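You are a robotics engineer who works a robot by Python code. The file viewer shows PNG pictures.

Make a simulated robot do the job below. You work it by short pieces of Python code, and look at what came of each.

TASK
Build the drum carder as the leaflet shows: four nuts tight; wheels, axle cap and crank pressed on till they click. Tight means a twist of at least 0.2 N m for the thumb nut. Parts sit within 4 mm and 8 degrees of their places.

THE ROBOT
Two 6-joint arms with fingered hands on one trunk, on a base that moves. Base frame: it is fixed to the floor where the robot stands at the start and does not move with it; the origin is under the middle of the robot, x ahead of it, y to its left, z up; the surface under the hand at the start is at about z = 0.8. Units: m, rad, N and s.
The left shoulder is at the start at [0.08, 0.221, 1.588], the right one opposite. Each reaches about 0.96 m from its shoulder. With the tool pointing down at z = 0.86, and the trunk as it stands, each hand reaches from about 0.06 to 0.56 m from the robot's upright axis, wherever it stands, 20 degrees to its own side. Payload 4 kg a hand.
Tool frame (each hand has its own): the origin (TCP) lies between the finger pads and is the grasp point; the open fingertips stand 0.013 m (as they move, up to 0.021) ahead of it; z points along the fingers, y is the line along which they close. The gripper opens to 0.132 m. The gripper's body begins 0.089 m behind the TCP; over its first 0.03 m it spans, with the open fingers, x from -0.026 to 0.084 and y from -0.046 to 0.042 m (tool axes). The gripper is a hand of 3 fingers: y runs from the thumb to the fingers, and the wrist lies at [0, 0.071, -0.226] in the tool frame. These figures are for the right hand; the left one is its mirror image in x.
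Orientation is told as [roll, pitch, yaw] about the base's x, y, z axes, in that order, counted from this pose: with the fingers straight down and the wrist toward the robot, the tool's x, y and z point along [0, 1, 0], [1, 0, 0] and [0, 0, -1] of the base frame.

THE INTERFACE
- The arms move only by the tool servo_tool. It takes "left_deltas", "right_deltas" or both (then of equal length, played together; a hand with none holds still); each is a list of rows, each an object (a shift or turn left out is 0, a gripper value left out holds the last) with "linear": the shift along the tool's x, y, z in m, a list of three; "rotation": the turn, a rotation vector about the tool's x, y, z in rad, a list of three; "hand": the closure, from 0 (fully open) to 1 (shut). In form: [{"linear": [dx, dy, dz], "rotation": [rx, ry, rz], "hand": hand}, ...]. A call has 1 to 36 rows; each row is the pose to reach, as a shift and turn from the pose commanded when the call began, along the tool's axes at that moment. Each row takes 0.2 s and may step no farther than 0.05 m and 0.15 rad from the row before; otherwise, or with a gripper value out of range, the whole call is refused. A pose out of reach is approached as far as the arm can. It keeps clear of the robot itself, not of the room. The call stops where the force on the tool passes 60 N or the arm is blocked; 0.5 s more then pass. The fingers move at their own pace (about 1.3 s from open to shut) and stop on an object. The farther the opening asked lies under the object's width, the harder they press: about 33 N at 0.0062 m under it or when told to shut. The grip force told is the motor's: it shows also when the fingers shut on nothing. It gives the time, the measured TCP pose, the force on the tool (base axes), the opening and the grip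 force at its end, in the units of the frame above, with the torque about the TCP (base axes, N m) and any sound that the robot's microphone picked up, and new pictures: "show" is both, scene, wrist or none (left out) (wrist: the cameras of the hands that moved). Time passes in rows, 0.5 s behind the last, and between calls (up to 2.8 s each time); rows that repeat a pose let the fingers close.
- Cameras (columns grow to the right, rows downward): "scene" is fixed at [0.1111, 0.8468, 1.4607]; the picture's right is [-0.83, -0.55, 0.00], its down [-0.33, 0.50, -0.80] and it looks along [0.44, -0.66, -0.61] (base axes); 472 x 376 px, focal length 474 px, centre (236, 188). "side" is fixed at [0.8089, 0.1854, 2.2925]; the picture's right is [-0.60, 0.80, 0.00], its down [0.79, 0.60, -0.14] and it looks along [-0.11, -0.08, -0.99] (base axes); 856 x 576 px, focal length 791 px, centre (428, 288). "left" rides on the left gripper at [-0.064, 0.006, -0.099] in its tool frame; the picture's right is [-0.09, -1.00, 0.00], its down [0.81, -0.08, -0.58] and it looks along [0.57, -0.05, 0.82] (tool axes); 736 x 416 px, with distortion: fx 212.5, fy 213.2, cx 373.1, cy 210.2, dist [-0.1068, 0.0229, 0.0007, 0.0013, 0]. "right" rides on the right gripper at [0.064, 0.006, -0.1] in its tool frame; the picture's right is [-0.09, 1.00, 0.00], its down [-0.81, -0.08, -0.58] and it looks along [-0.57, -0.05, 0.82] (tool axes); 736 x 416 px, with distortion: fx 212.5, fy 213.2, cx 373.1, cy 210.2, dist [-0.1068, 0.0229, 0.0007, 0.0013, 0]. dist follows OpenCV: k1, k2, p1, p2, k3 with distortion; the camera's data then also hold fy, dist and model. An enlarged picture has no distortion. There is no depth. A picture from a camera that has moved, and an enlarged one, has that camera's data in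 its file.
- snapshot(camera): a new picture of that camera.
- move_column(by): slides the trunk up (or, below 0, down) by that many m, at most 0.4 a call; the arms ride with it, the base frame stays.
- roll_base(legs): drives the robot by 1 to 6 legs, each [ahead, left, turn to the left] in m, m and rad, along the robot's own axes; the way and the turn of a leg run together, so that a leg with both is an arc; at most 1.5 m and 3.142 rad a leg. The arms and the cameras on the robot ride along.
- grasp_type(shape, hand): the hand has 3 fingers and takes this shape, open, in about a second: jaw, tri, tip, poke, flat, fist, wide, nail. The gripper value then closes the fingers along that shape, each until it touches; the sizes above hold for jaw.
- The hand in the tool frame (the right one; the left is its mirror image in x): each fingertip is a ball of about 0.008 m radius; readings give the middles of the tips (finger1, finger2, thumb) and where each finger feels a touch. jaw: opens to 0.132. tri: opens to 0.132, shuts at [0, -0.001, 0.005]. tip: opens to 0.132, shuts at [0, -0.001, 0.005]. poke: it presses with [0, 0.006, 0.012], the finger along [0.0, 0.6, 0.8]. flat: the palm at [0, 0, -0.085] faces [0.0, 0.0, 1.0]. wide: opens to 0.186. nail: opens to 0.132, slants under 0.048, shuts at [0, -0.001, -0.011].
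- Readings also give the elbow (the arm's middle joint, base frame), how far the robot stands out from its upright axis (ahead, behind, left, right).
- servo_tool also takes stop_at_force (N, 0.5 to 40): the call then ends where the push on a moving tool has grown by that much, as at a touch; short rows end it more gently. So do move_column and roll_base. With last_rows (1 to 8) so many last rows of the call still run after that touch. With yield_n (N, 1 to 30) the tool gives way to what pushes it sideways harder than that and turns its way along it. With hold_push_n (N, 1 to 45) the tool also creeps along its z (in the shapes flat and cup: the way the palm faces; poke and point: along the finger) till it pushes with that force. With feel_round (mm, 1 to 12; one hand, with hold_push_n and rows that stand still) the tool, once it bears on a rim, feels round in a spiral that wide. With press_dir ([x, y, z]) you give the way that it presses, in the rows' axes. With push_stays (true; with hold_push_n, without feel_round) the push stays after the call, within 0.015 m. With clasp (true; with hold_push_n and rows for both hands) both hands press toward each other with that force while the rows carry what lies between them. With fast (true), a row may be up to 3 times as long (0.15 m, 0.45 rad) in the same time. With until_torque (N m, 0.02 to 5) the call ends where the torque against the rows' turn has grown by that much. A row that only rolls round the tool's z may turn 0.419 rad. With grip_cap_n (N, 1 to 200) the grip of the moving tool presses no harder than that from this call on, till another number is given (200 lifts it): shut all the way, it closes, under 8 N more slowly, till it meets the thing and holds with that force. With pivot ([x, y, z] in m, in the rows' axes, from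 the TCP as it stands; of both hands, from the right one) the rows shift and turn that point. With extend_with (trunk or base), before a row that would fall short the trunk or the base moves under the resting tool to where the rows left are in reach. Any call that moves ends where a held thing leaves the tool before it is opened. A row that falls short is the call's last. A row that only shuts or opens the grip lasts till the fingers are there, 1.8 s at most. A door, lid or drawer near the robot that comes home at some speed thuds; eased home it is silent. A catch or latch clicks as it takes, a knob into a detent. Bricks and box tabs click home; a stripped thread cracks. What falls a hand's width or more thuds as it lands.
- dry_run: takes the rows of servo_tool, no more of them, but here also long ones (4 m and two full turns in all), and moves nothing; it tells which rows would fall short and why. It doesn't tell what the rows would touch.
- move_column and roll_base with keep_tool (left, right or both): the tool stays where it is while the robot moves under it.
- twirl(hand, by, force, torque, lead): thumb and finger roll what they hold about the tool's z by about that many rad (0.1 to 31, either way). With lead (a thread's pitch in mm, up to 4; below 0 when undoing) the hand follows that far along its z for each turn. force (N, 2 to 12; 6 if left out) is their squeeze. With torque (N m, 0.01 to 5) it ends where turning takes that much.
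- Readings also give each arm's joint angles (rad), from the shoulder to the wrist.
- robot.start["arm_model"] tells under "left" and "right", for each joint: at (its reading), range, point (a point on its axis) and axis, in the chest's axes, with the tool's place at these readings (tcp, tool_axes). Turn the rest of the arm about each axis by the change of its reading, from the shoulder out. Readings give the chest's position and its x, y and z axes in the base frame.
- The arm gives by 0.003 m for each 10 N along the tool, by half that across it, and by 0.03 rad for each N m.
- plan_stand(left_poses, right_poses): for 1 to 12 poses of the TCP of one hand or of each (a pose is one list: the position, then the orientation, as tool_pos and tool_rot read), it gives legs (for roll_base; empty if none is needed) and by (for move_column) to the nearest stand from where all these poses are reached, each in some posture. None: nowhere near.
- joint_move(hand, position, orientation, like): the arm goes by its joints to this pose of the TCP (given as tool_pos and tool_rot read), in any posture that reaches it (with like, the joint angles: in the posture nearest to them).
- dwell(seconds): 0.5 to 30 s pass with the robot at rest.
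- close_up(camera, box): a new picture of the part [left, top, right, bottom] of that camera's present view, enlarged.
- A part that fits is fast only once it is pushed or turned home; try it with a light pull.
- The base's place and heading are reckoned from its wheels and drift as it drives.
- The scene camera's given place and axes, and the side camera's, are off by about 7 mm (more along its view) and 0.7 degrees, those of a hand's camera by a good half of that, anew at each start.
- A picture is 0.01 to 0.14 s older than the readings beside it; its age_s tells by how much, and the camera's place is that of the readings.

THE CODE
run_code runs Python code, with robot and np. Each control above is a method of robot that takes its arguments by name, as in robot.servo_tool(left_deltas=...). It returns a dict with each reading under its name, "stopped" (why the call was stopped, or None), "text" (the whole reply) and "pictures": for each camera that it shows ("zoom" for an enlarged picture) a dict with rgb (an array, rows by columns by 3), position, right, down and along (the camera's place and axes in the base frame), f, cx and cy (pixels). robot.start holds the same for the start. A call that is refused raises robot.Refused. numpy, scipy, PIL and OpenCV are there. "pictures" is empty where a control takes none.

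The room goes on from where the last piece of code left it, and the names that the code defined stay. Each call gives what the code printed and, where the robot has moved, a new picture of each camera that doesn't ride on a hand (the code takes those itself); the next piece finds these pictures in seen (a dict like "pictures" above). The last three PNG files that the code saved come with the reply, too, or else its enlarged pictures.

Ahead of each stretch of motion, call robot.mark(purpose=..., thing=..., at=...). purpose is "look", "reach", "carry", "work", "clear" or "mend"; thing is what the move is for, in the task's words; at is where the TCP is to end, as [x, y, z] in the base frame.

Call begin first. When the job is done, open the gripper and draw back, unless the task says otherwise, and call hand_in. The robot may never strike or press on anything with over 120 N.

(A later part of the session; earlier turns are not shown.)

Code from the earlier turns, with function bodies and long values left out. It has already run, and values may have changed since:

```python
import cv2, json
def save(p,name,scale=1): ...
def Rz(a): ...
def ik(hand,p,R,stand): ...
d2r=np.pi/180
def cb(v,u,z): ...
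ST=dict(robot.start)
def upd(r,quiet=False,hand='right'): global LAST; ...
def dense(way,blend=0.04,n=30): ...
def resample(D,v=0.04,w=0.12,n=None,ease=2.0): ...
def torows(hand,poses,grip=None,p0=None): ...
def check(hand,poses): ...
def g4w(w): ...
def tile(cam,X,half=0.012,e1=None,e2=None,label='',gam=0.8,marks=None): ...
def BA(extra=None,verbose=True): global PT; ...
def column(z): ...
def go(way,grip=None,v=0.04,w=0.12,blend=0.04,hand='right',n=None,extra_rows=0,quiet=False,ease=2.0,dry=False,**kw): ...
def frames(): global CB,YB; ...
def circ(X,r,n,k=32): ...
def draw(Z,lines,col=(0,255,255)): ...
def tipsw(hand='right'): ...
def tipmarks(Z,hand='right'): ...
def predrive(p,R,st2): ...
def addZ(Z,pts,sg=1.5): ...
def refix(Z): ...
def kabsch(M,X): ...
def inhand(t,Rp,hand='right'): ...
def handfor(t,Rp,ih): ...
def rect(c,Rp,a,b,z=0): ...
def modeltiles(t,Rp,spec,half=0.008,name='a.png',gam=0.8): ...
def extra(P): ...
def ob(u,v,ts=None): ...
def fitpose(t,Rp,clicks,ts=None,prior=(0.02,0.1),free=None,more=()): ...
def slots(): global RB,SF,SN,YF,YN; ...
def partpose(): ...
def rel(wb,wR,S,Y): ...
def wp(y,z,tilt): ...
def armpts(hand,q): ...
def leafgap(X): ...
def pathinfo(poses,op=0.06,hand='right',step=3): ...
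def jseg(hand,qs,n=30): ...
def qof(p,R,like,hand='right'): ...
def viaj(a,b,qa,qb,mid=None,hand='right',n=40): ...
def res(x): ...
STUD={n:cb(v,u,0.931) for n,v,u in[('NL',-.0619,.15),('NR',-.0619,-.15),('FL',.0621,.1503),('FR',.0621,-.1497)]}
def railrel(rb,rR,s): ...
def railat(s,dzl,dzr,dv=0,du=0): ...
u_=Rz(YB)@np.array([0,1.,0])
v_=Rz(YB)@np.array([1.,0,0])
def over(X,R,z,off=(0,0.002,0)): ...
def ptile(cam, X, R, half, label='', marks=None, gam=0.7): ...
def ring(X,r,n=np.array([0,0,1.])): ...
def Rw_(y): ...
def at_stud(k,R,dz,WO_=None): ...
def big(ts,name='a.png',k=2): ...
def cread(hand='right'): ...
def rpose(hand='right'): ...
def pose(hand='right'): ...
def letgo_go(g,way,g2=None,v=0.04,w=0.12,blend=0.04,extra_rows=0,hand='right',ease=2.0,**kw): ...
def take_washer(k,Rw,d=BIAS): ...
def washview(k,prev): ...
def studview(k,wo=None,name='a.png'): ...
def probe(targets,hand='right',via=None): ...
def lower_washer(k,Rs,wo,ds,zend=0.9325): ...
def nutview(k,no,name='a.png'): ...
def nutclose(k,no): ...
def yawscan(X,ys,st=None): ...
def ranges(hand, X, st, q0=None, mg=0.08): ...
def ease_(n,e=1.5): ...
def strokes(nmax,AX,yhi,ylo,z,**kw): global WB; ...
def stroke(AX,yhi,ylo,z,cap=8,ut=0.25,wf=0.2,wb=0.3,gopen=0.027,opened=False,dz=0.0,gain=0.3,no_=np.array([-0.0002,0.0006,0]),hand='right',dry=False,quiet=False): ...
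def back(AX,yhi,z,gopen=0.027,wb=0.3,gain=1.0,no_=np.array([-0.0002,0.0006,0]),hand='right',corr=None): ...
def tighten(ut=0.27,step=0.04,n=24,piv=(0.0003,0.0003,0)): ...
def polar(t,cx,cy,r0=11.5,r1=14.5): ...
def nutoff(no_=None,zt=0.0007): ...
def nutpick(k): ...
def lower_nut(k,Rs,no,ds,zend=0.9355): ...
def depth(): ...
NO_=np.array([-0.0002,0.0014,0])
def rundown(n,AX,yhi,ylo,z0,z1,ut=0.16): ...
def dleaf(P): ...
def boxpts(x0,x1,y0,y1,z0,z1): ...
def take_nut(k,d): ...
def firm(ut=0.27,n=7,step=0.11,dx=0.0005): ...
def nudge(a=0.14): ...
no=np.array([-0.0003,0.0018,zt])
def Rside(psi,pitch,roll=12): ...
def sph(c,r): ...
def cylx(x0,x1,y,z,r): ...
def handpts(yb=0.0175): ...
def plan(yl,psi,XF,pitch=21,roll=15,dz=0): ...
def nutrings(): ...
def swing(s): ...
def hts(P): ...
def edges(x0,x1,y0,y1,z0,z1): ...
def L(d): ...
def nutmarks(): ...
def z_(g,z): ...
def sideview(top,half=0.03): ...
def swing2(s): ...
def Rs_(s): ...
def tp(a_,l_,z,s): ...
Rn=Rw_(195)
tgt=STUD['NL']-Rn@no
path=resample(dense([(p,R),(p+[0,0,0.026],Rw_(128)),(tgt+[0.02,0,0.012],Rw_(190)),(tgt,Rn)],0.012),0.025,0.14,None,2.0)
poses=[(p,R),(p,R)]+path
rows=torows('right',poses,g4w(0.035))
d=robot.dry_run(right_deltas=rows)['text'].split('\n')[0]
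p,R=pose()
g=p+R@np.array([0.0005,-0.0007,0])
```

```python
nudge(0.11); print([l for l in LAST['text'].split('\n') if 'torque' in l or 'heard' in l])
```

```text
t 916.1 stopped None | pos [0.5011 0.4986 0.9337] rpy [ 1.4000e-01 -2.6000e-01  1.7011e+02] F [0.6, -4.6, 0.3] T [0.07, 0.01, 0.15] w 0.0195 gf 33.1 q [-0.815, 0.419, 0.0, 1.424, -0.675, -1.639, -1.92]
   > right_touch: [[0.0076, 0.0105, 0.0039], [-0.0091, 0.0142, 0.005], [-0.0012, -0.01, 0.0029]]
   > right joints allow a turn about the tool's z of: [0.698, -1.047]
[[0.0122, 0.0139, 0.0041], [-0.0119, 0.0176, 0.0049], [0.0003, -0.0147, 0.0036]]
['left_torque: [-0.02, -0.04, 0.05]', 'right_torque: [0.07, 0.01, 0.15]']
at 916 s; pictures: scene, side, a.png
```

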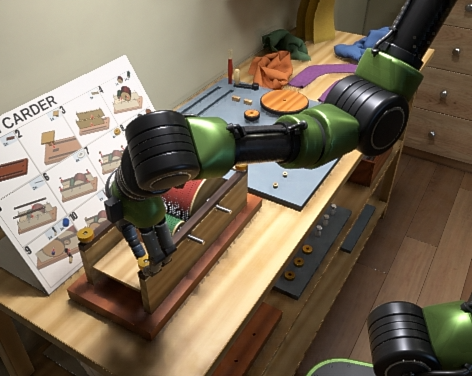

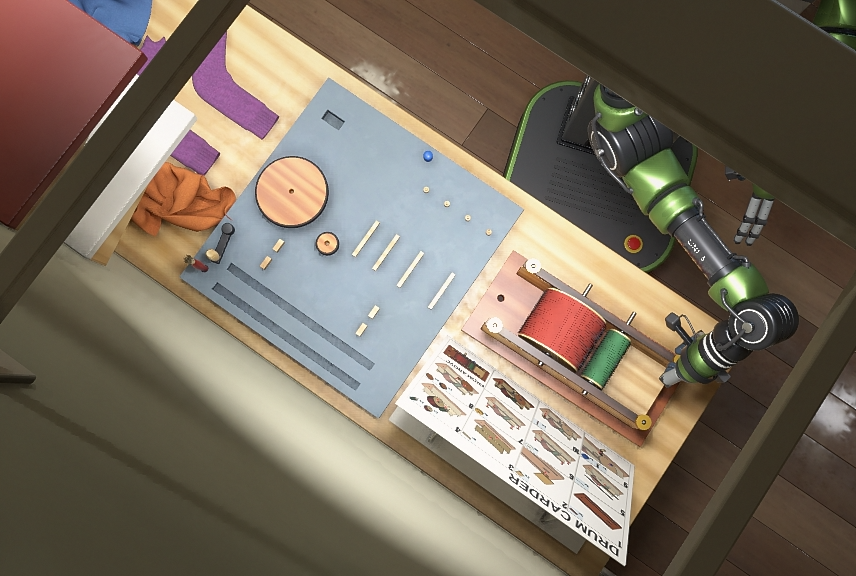

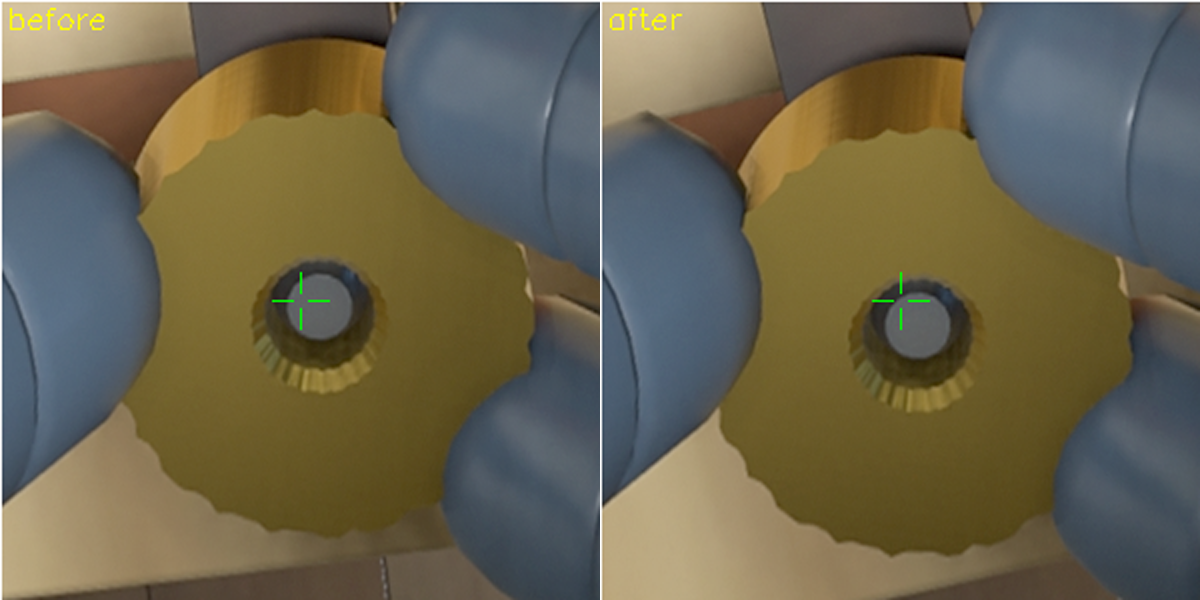

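```python
def firm2(ut=0.3,n=7,step=0.11,dx=0.001,y=0.001):
    p,R=pose(); o,t=nutoff(); zt=p[2]-0.9313
    d=[float(o[0]+(0.0022-zt)*0.62+0.0002-dx),float(o[1]-y),float(zt-0.0018)]
    print('shift',np.round(d,4))
    if np.linalg.norm(d)>0.006: raise RuntimeError('far')
    rows=[{'linear':d,'hand':g4w(0.03)}]*2+[{'linear':d,'hand':g4w(0.013)}]*2
    upd(robot.servo_tool(right_deltas=rows,grip_cap_n=200)); print(ST['right_fingertips'])
    p,R=pose(); X=p+R@no; tB=ptile('right',X,R,0.018,'shut')
    r=upd(robot.servo_tool(right_deltas=[{'rotation':[0,0,step*(i+1)],'linear':[-0.0002*(i+1),0,0]} for i in range(n)],pivot=[0,0.0015,0],until_torque=ut)); print(ST['right_fingertips'])
    p,R=pose(); X=p+R@no; tC=ptile('right',X,R,0.018,'turned'); big([tB,tC]); return r
back(np.array([0.5000,0.5012]),197,0.9332,gopen=0.034,wb=0.2,no_=NO_,gain=0.9)
r=firm2(); print(ST['right_torque'])
```

```text
t 919.4 stopped None | pos [0.5022 0.5021 0.9345] rpy [ 8.0000e-02  3.6000e-01 -1.6316e+02] F [0.4, 0.2, -0.6] T [0.03, 0.02, -0.03] w 0.0336 gf 0.1 q [-0.792, 0.344, 0.0, 1.536, -0.52, -1.396, -2.325]
   > right joints allow a turn about the tool's z of: [1.047, -0.524]
shift [-0.0015  0.0016  0.0014]
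t 921.0 stopped None | pos [0.5011 0.5035 0.9316] rpy [ 1.1000e-01  3.0000e-01 -1.6316e+02] F [-0.2, 2.2, 0.3] T [-0.02, 0.05, 0.0] w 0.021 gf 32.9 q [-0.796, 0.344, 0.0, 1.532, -0.522, -1.393, -2.318]
   > right_touch: [[0.0095, 0.0135, 0.004], [-0.0085, 0.0104, 0.0038], [0.0011, -0.0113, 0.0032]]
   > right joints allow a turn about the tool's z of: [1.047, -0.524]
[[0.0123, 0.0168, 0.003], [-0.012, 0.0142, 0.0038], [-0.0001, -0.0174, 0.003]]
t 923.5 stopped None | pos [0.5004 0.5033 0.9311] rpy [ -0.31   0.17 152.82] F [4.4, 4.1, -0.1] T [0.0, 0.07, 0.16] w 0.0179 gf 27.8 q [-0.827, 0.485, 0.0, 1.316, -0.721, -1.794, -1.651]
   > right_touch: [[0.0097, 0.0165, 0.0046], [-0.0055, 0.0051, 0.0003], [0.0023, -0.0077, 0.0007]]
   > right joints allow a turn about the tool's z of: [0.349, -1.396]
[[0.0123, 0.0215, 0.0045], [-0.012, 0.0018, 0.001], [-0.0005, -0.0136, 0.0012]]
[0.0, 0.07, 0.16]
at 923 s; pictures: scene, side, a.png
```

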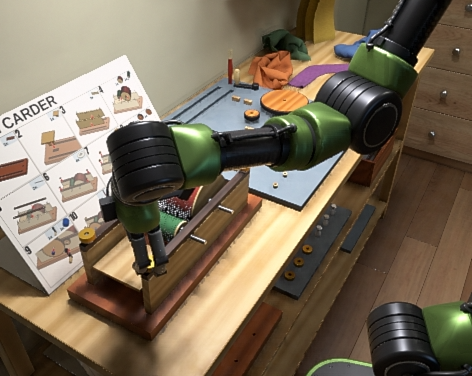

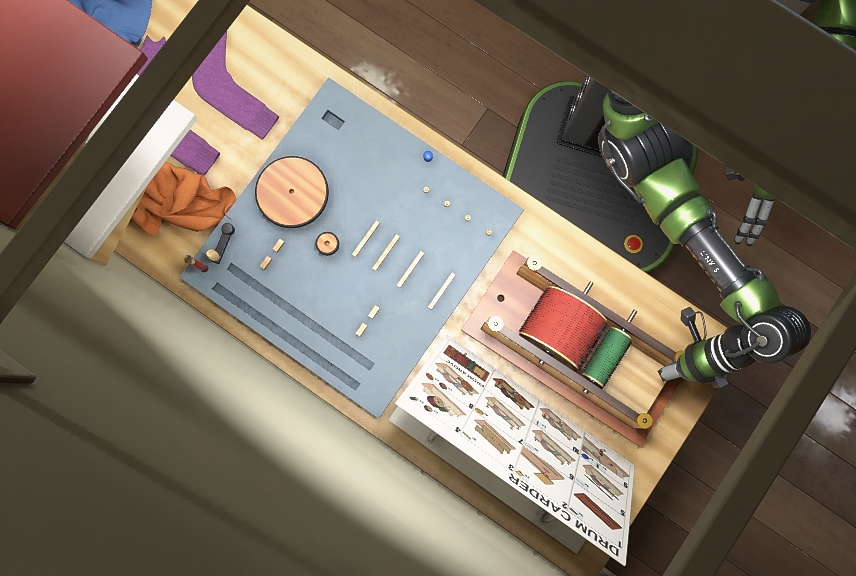

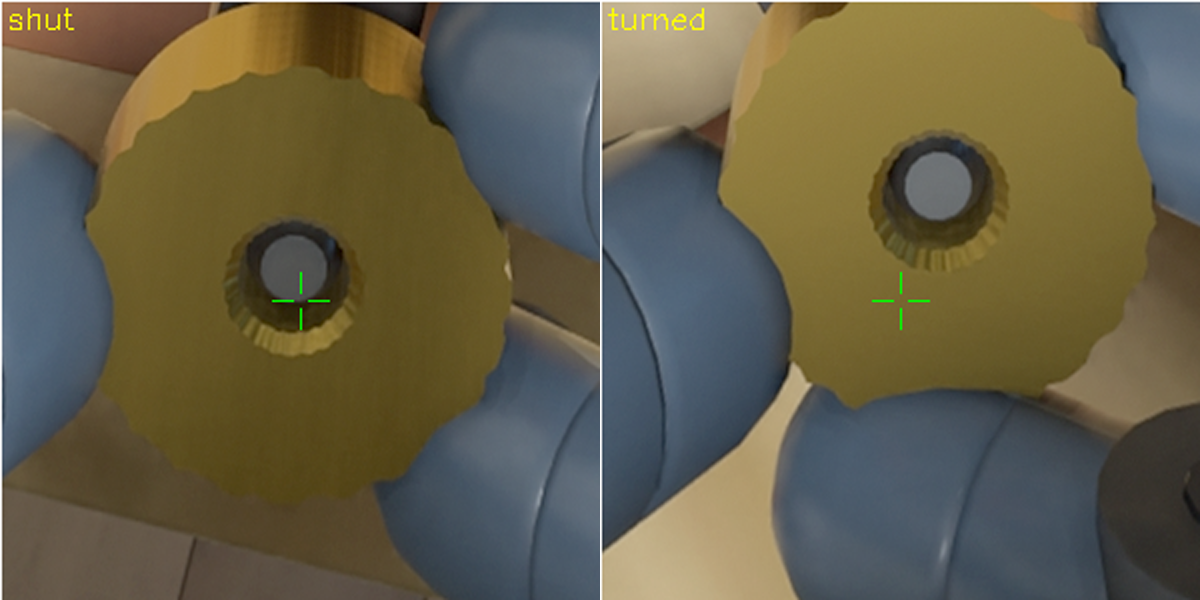

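```python
robot.mark(purpose='mend',thing='thumb nut',at=[0.5,0.501,0.933])
upd(robot.servo_tool(right_deltas=[{'hand':g4w(0.04)}]))
def nutcheck():
    ts=[]
    for k in('NL','NR','FL','FR'):
        X=np.array([*STUD[k][:2],0.933]); ts.append(tile('side',X,0.02,label=k,marks=[ring(X,0.013),ring(X,0.004)]))
    for k in('NL','NR','FL','FR'):
        X=np.array([*STUD[k][:2],0.933]); ts.append(tile('scene',X,0.02,e1='v',label=k,marks=[ring(X,0.013),ring(X,0.004)]))
    S=np.vstack([np.hstack([t['im'] for t in ts[:4]]),np.hstack([t['im'] for t in ts[4:]])]); save(cv2.resize(S,None,fx=1.5,fy=1.5,interpolation=cv2.INTER_CUBIC),'b.png')
nutcheck()
p,R=pose(); X=p+R@no; big([ptile('right',X,R,0.02,'NL',marks=[ring(np.array([*STUD['NL'][:2],0.933]),0.013)])])
```

```text
t 925.5 stopped None | pos [0.5002 0.5045 0.9318] rpy [-2.0000e-01  4.0000e-02  1.5264e+02] F [-0.1, -0.5, -0.1] T [-0.05, -0.01, 0.01] w 0.0394 gf 0.0 q [-0.827, 0.487, 0.0, 1.312, -0.719, -1.798, -1.649]
   > right joints allow a turn about the tool's z of: [0.349, -1.396]
at 926 s; pictures: scene, side, b.png, a.png
```

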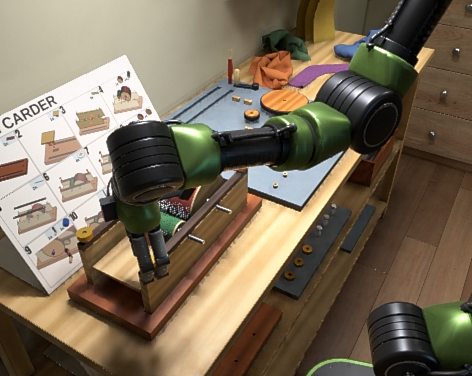

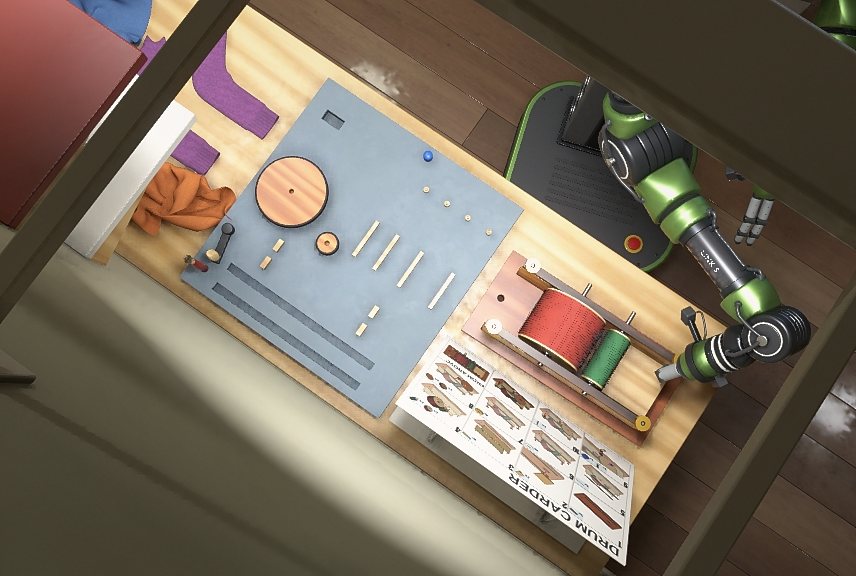

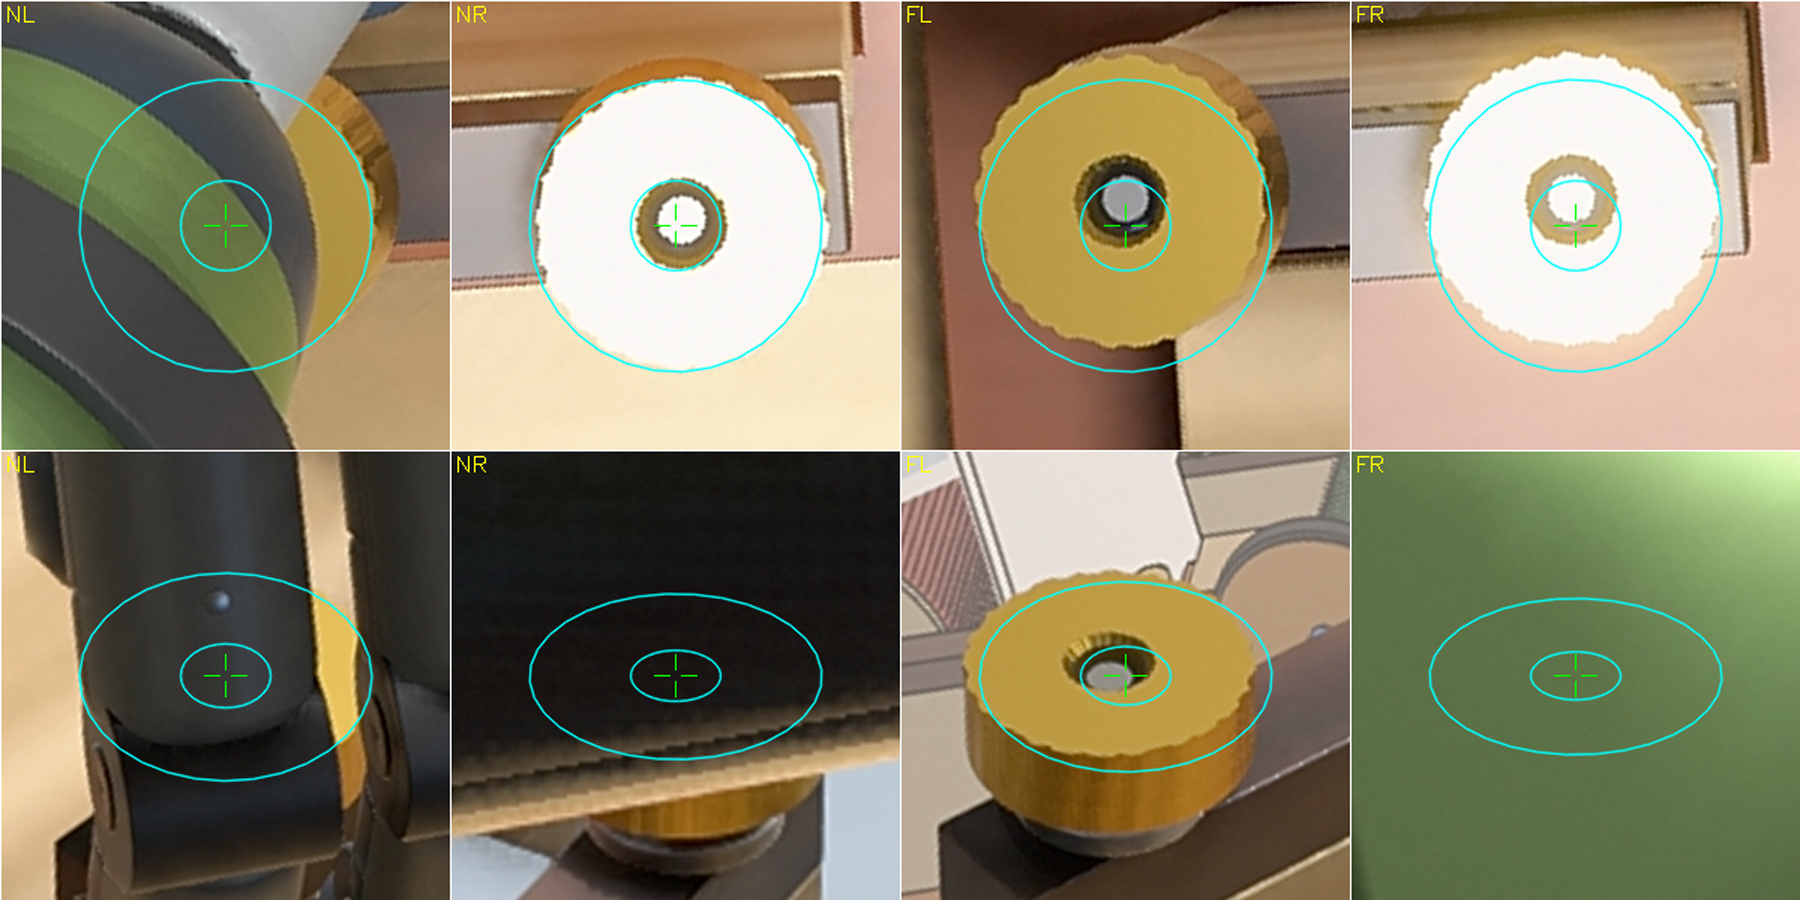

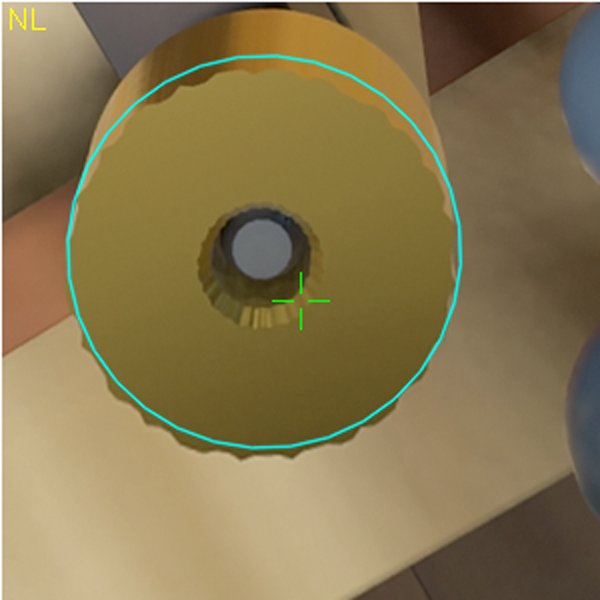

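```python
z=robot.close_up(camera='side',box=[390,335,530,475])['pictures']['zoom']['rgb']
print(z.shape)
from PIL import Image
im=Image.fromarray(z).rotate(180-37,resample=Image.BICUBIC,expand=True); im=im.resize((int(im.width*1.6),int(im.height*1.6)),Image.BICUBIC); im.save('a.png')
z=robot.close_up(camera='scene',box=[0,170,130,290])['pictures']['zoom']['rgb']; save(cv2.resize(z,None,fx=2.5,fy=2.5,interpolation=cv2.INTER_CUBIC),'b.png')
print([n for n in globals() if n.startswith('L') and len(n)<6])
```

```text
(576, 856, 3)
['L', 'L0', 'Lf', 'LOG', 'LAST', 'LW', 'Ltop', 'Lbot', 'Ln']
at 926 s; pictures: a.png, b.png
```

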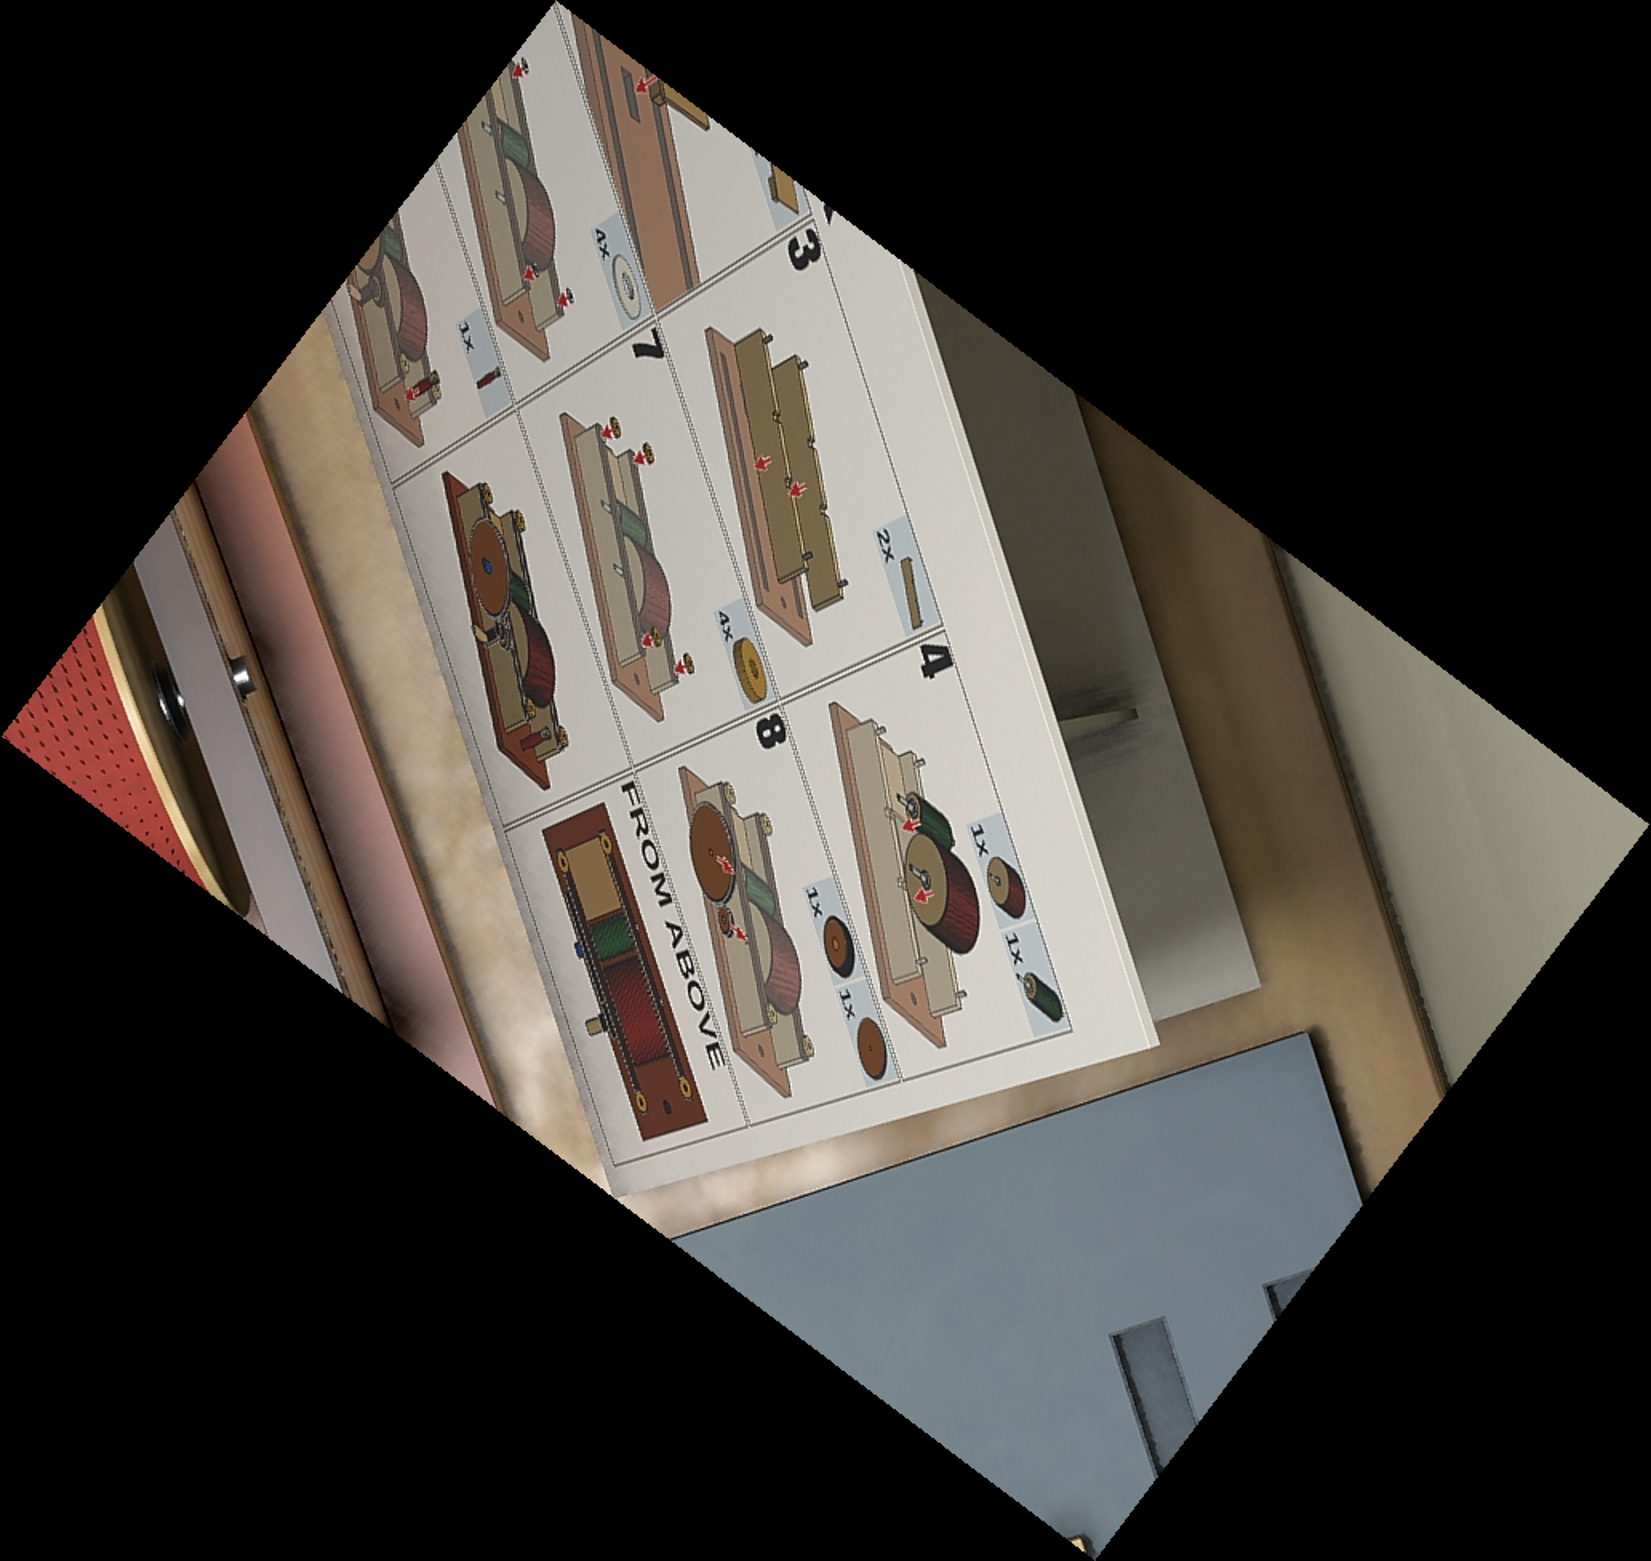

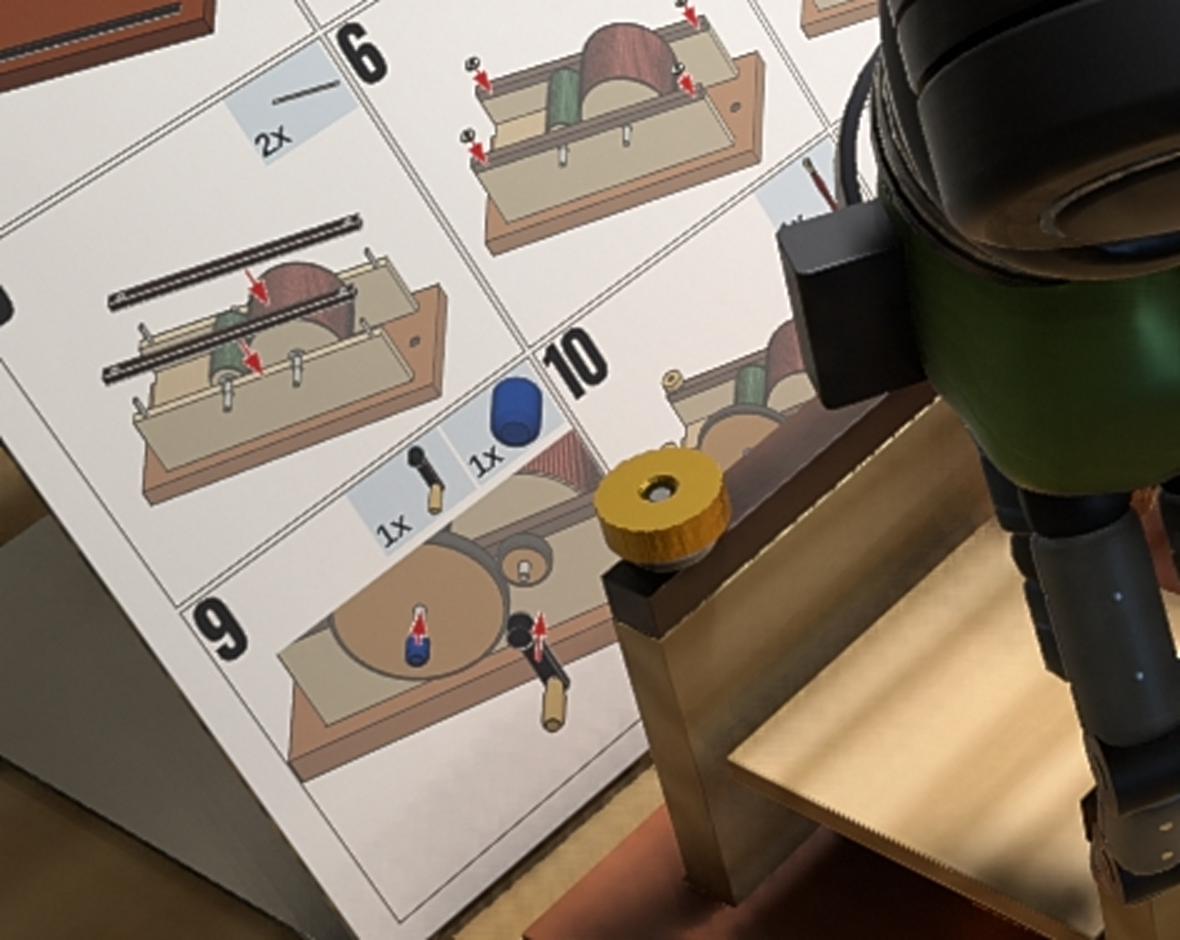

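```python
W=np.array(PT['bigw']); w_=np.array(PT['smallw']); print(W,w_,{k:np.round(v,4) for k,v in PT.items() if k in('cap','hub','hole','brush','handle')}, list(PT))
z=robot.close_up(camera='side',box=[425,345,500,395])['pictures']['zoom']['rgb']
im=Image.fromarray((255*(z/255.)**0.6).astype(np.uint8)).rotate(180+37,resample=Image.BICUBIC,expand=True); im=im.resize((int(im.width*1.6),int(im.height*1.6)),Image.BICUBIC); im.save('a.png')
big([tile('side',W,0.08,label='big',marks=[ring(W,0.07),ring(W,0.004)]),tile('side',w_,0.03,label='small',marks=[ring(w_,0.023),ring(w_,0.004)]),tile('side',PT['hub']+np.array([0.035,0.01,0]),0.07,label='crank')],'b.png')
```

```text
[ 0.66341438 -0.24343721  0.84064019] [ 0.70034313 -0.12867452  0.84005161] {'hole': array([0.5838, 0.1908, 0.8247]), 'hub': array([ 0.7918, -0.2949,  0.8346])} ['W1', 'W2', 'W3', 'W4', 'axB', 'axS', 'bFL', 'bFR', 'bNL', 'bNR', 'bigw', 'hole', 'hub', 'mFL', 'mFR', 'mNL', 'mNR', 'matFL', 'matNL', 'matNR', 'nutA', 'nutB', 'nutC', 'nutD', 'railF_L', 'railF_R', 'railN_L', 'railN_R', 'sF_LF', 'sF_LN', 'sF_RF', 'sF_RN', 'sN_LF', 'sN_LN', 'sN_RF', 'sN_RN', 'smallw', 'studFL', 'studFR', 'studNL', 'studNR', 'trayFL', 'trayFR', 'trayNL', 'trayNR', 't2FL', 't2FR', 't2NL', 't2NR', 'sFL', 'sNL', 'sNR', 'sFR', 'n4']
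at 926 s; pictures: a.png, b.png
```

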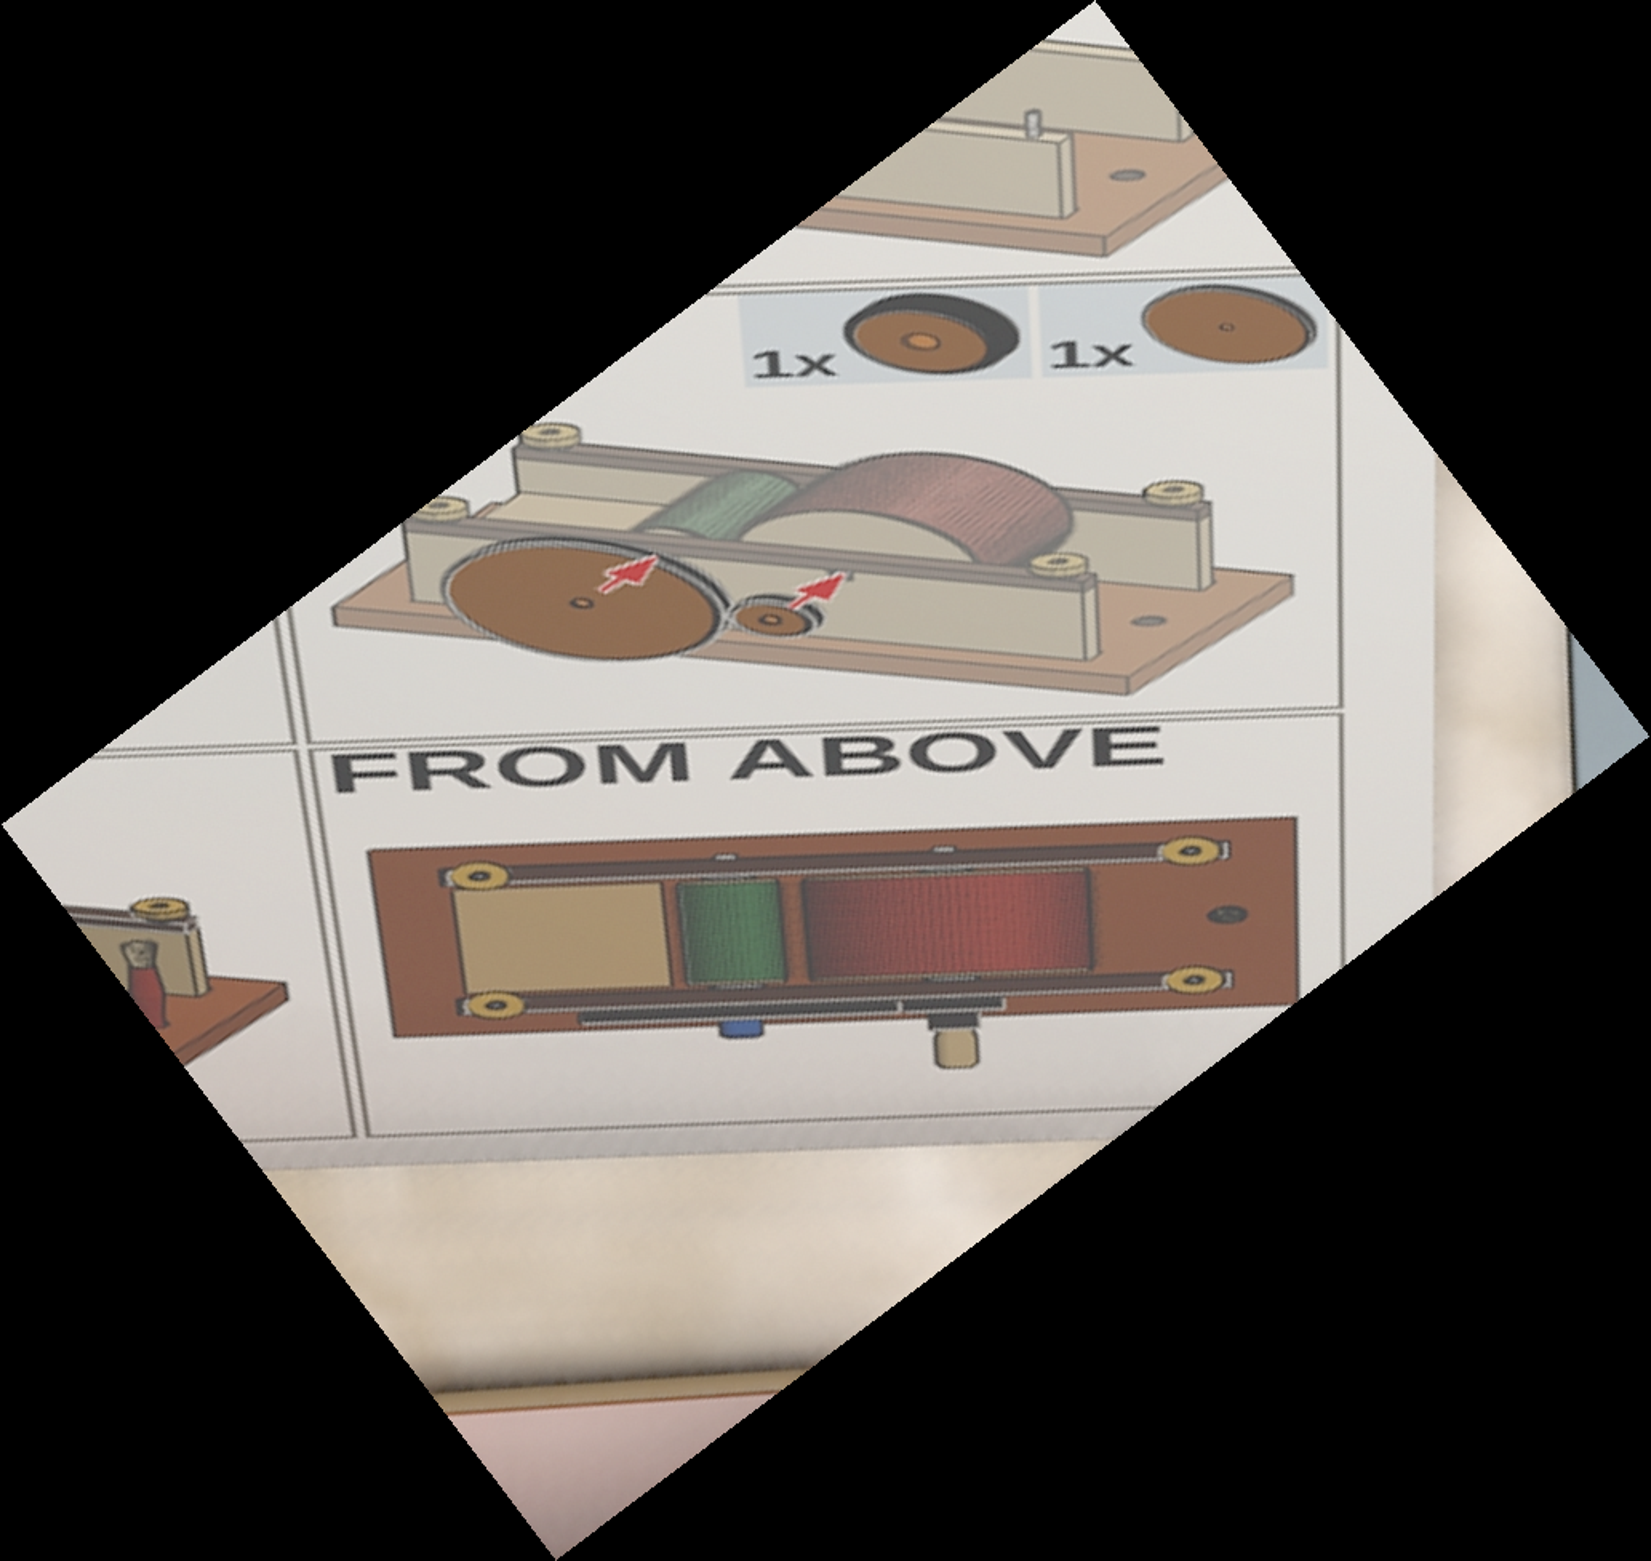

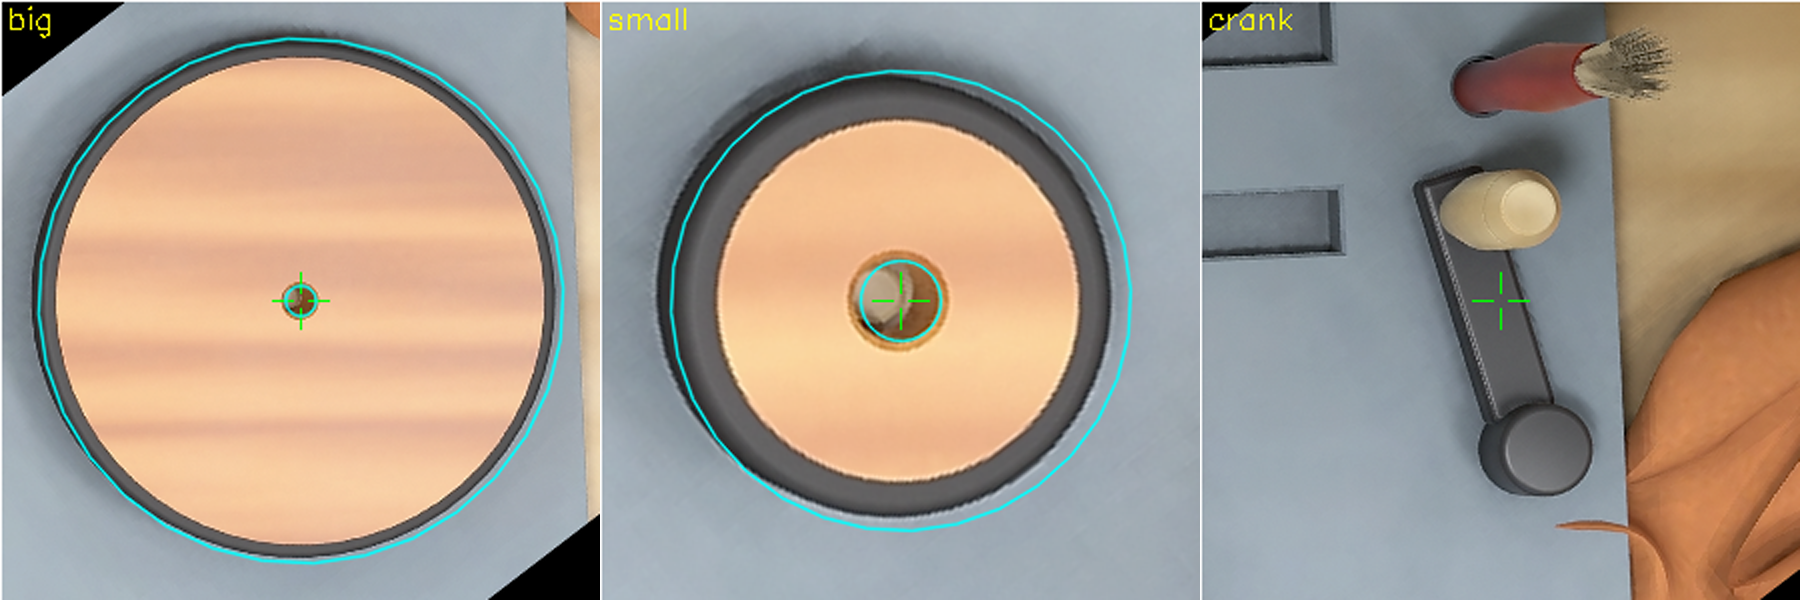

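```python
z=robot.close_up(camera='side',box=[428,345,498,392])['pictures']['zoom']['rgb']
imr=np.array(Image.fromarray(z).rotate(180+37,resample=Image.BICUBIC,expand=True).resize((1651,1561),Image.BICUBIC))
z=robot.close_up(camera='side',box=[425,345,500,395])['pictures']['zoom']['rgb']
im=Image.fromarray((255*(z/255.)**0.6).astype(np.uint8)).rotate(180+37,resample=Image.BICUBIC,expand=True); im=np.array(im.resize((int(im.width*1.6),int(im.height*1.6)),Image.BICUBIC))
src=np.float32([[480,876],[1191,851],[1195,980],[496,1005]]); s=6000.
def pp(v,u): return [(0.13-u)*s,(0.09-v)*s]
dst=np.float32([pp(0.0623,0.15),pp(0.0623,-0.15),pp(-0.0623,-0.15),pp(-0.0623,0.15)])
o=cv2.warpPerspective(im,cv2.getPerspectiveTransform(src,dst),(1400,1450),flags=cv2.INTER_CUBIC)
for v in np.arange(-0.14,-0.049,0.01):
    y=int((0.09-v)*s); cv2.line(o,(0,y),(40,y),(255,0,0),1); cv2.line(o,(660,y),(700,y),(255,0,0),1); cv2.putText(o,'%d'%round(v*1e3),(45,y+5),0,0.6,(255,0,0),1)
save(o[750:],'a.png')
```

```text
at 926 s; pictures: a.png
```

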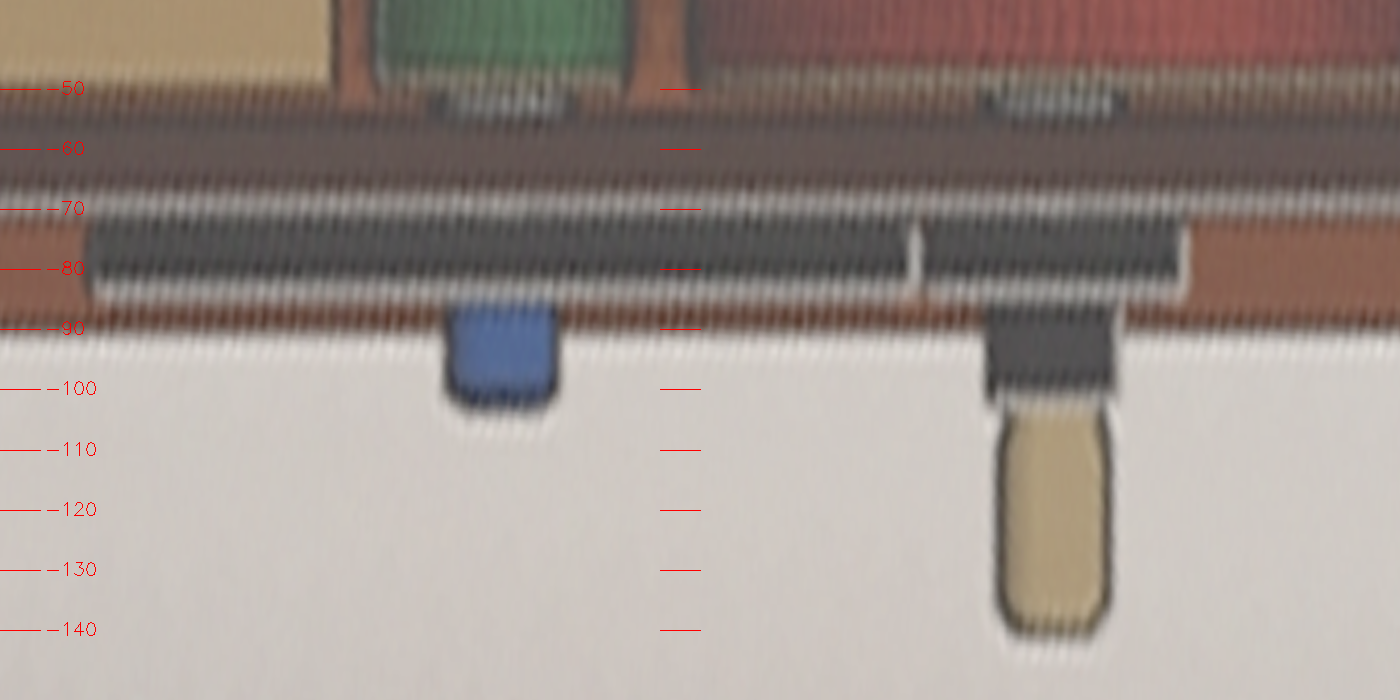

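```python
UP=np.array([0,0,1.])
def Rh(phi):
    z=np.array(v_,float); x=UP.copy(); return np.stack([x,np.cross(z,x),z],1)@Rz(phi*d2r)
def axp(u,v,dz=0.0): return cb(v,u,0.8993+dz)
print(axp(0.046,-0.08),v_,u_)
def bestq(hand,p,R,st):
    s=[a for a in ik(hand,p,R,st) if a[0] is not None and a[0][5]<0 and abs(a[0][4])<2.2]
    if not s: return None
    return max(s,key=lambda a:a[1])
def summ(hand,p,R,st):
    b=bestq(hand,p,R,st)
    return '--' if b is None else '%s m%.2f r%.3f'%(np.round(b[0],1),b[1],b[2])
keys={'bigpick':(W,Rw_(0)),'bigpre':(axp(0.046,-0.125),Rh(-30)),'bigpress':(axp(0.046,-0.078),Rh(-30)),'smallpre':(axp(-0.046,-0.125),Rh(-90)),'cap':(np.array([0.45,-0.084,0.83]),Rw_(0)),
 'cappre':(axp(0.046,-0.135),Rh(-60)),'crank':(PT['hub'],Rw_(107)),'crankpre':(axp(-0.046,-0.135),Rh(0)),'brush':(np.array([0.88,-0.286,0.885]),Rw_(90))}
for st in[(0.05,0.0,25*d2r,1.43),(0.03,0.1,20*d2r,1.43),(0.08,-0.05,25*d2r,1.40)]:
    print(st)
    for k,(p_,R_) in keys.items(): print('  ',k,summ('right',p_,R_,st))
```

```text
[0.48890456 0.39564163 0.8993    ] [0.99741238 0.07189262 0.        ] [-0.07189262  0.99741238  0.        ]
(0.05, 0.0, 0.4363323129985824, 1.43)
   bigpick [ 0.6  0.4  0.   1.2 -0.1 -2.3 -0.2] m-0.26 r0.639
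   bigpre [-1.1  0.4  0.   0.8 -1.5 -0.8  3. ] m0.05 r0.691
   bigpress [-1.   0.4  0.   0.7 -1.5 -0.7  3. ] m0.03 r0.696
   smallpre [-1.1  0.2  0.   1.1 -0.9 -1.4  1.7] m0.63 r0.645
   cap [ 0.2 -0.2  0.   1.9  0.2 -2.4  0.4] m-0.34 r0.490
   cappre [-1.1  0.4  0.   0.8 -1.1 -1.   2.3] m0.73 r0.691
   crank [ 0.5  0.5  0.   1.  -0.7 -1.3 -1.8] m0.76 r0.671
   crankpre [-1.1  0.1  0.   1.1 -1.9 -0.9 -2.6] m0.37 r0.653
   brush --
(0.03, 0.1, 0.3490658503988659, 1.43)
   bigpick [ 0.6  0.6  0.   0.9 -0.2 -2.1 -0.3] m-0.12 r0.683
   bigpre [-1.1  0.1  0.   1.2 -1.4 -0.7  2.8] m0.24 r0.636
   bigpress [-1.   0.1  0.   1.2 -1.4 -0.6  2.7] m0.26 r0.643
   smallpre [-1.1 -0.   0.   1.4 -0.9 -1.3  1.6] m0.68 r0.589
   cap [ 0.4 -0.1  0.   1.8 -0.  -2.4 -0. ] m-0.38 r0.506
   cappre [-1.1  0.1  0.   1.2 -1.  -1.   2.1] m0.72 r0.631
   crank [ 0.6  0.8  0.   0.5 -0.7 -1.  -1.8] m0.48 r0.713
   crankpre [-1.1 -0.1  0.   1.3 -2.  -0.7 -2.6] m0.40 r0.608
   brush --
(0.08, -0.05, 0.4363323129985824, 1.4)
   bigpick [ 0.5  0.3  0.   1.4 -0.1 -2.4 -0.1] m-0.41 r0.593
   bigpre [-1.2  0.6  0.   0.6 -1.5 -0.9  3. ] m0.02 r0.707
   bigpress [-1.1  0.6  0.   0.6 -1.5 -0.8  3. ] m0.00 r0.710
   smallpre [-1.2  0.4  0.   1.  -0.9 -1.4  1.7] m0.57 r0.661
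   cap [-0.  -0.2  0.   2.   0.4 -2.4  0.7] m-0.37 r0.461
   cappre [-1.2  0.6  0.   0.6 -1.1 -1.   2.3] m0.52 r0.710
   crank [ 0.5  0.4  0.   1.2 -0.7 -1.4 -1.9] m0.57 r0.627
   crankpre [-1.2  0.2  0.   1.  -1.8 -0.9 -2.7] m0.27 r0.661
   brush [ 0.4  0.8  0.   0.7 -0.7 -1.5 -1.5] m0.47 r0.698
at 926 s; pictures: none, as the robot has not moved
```

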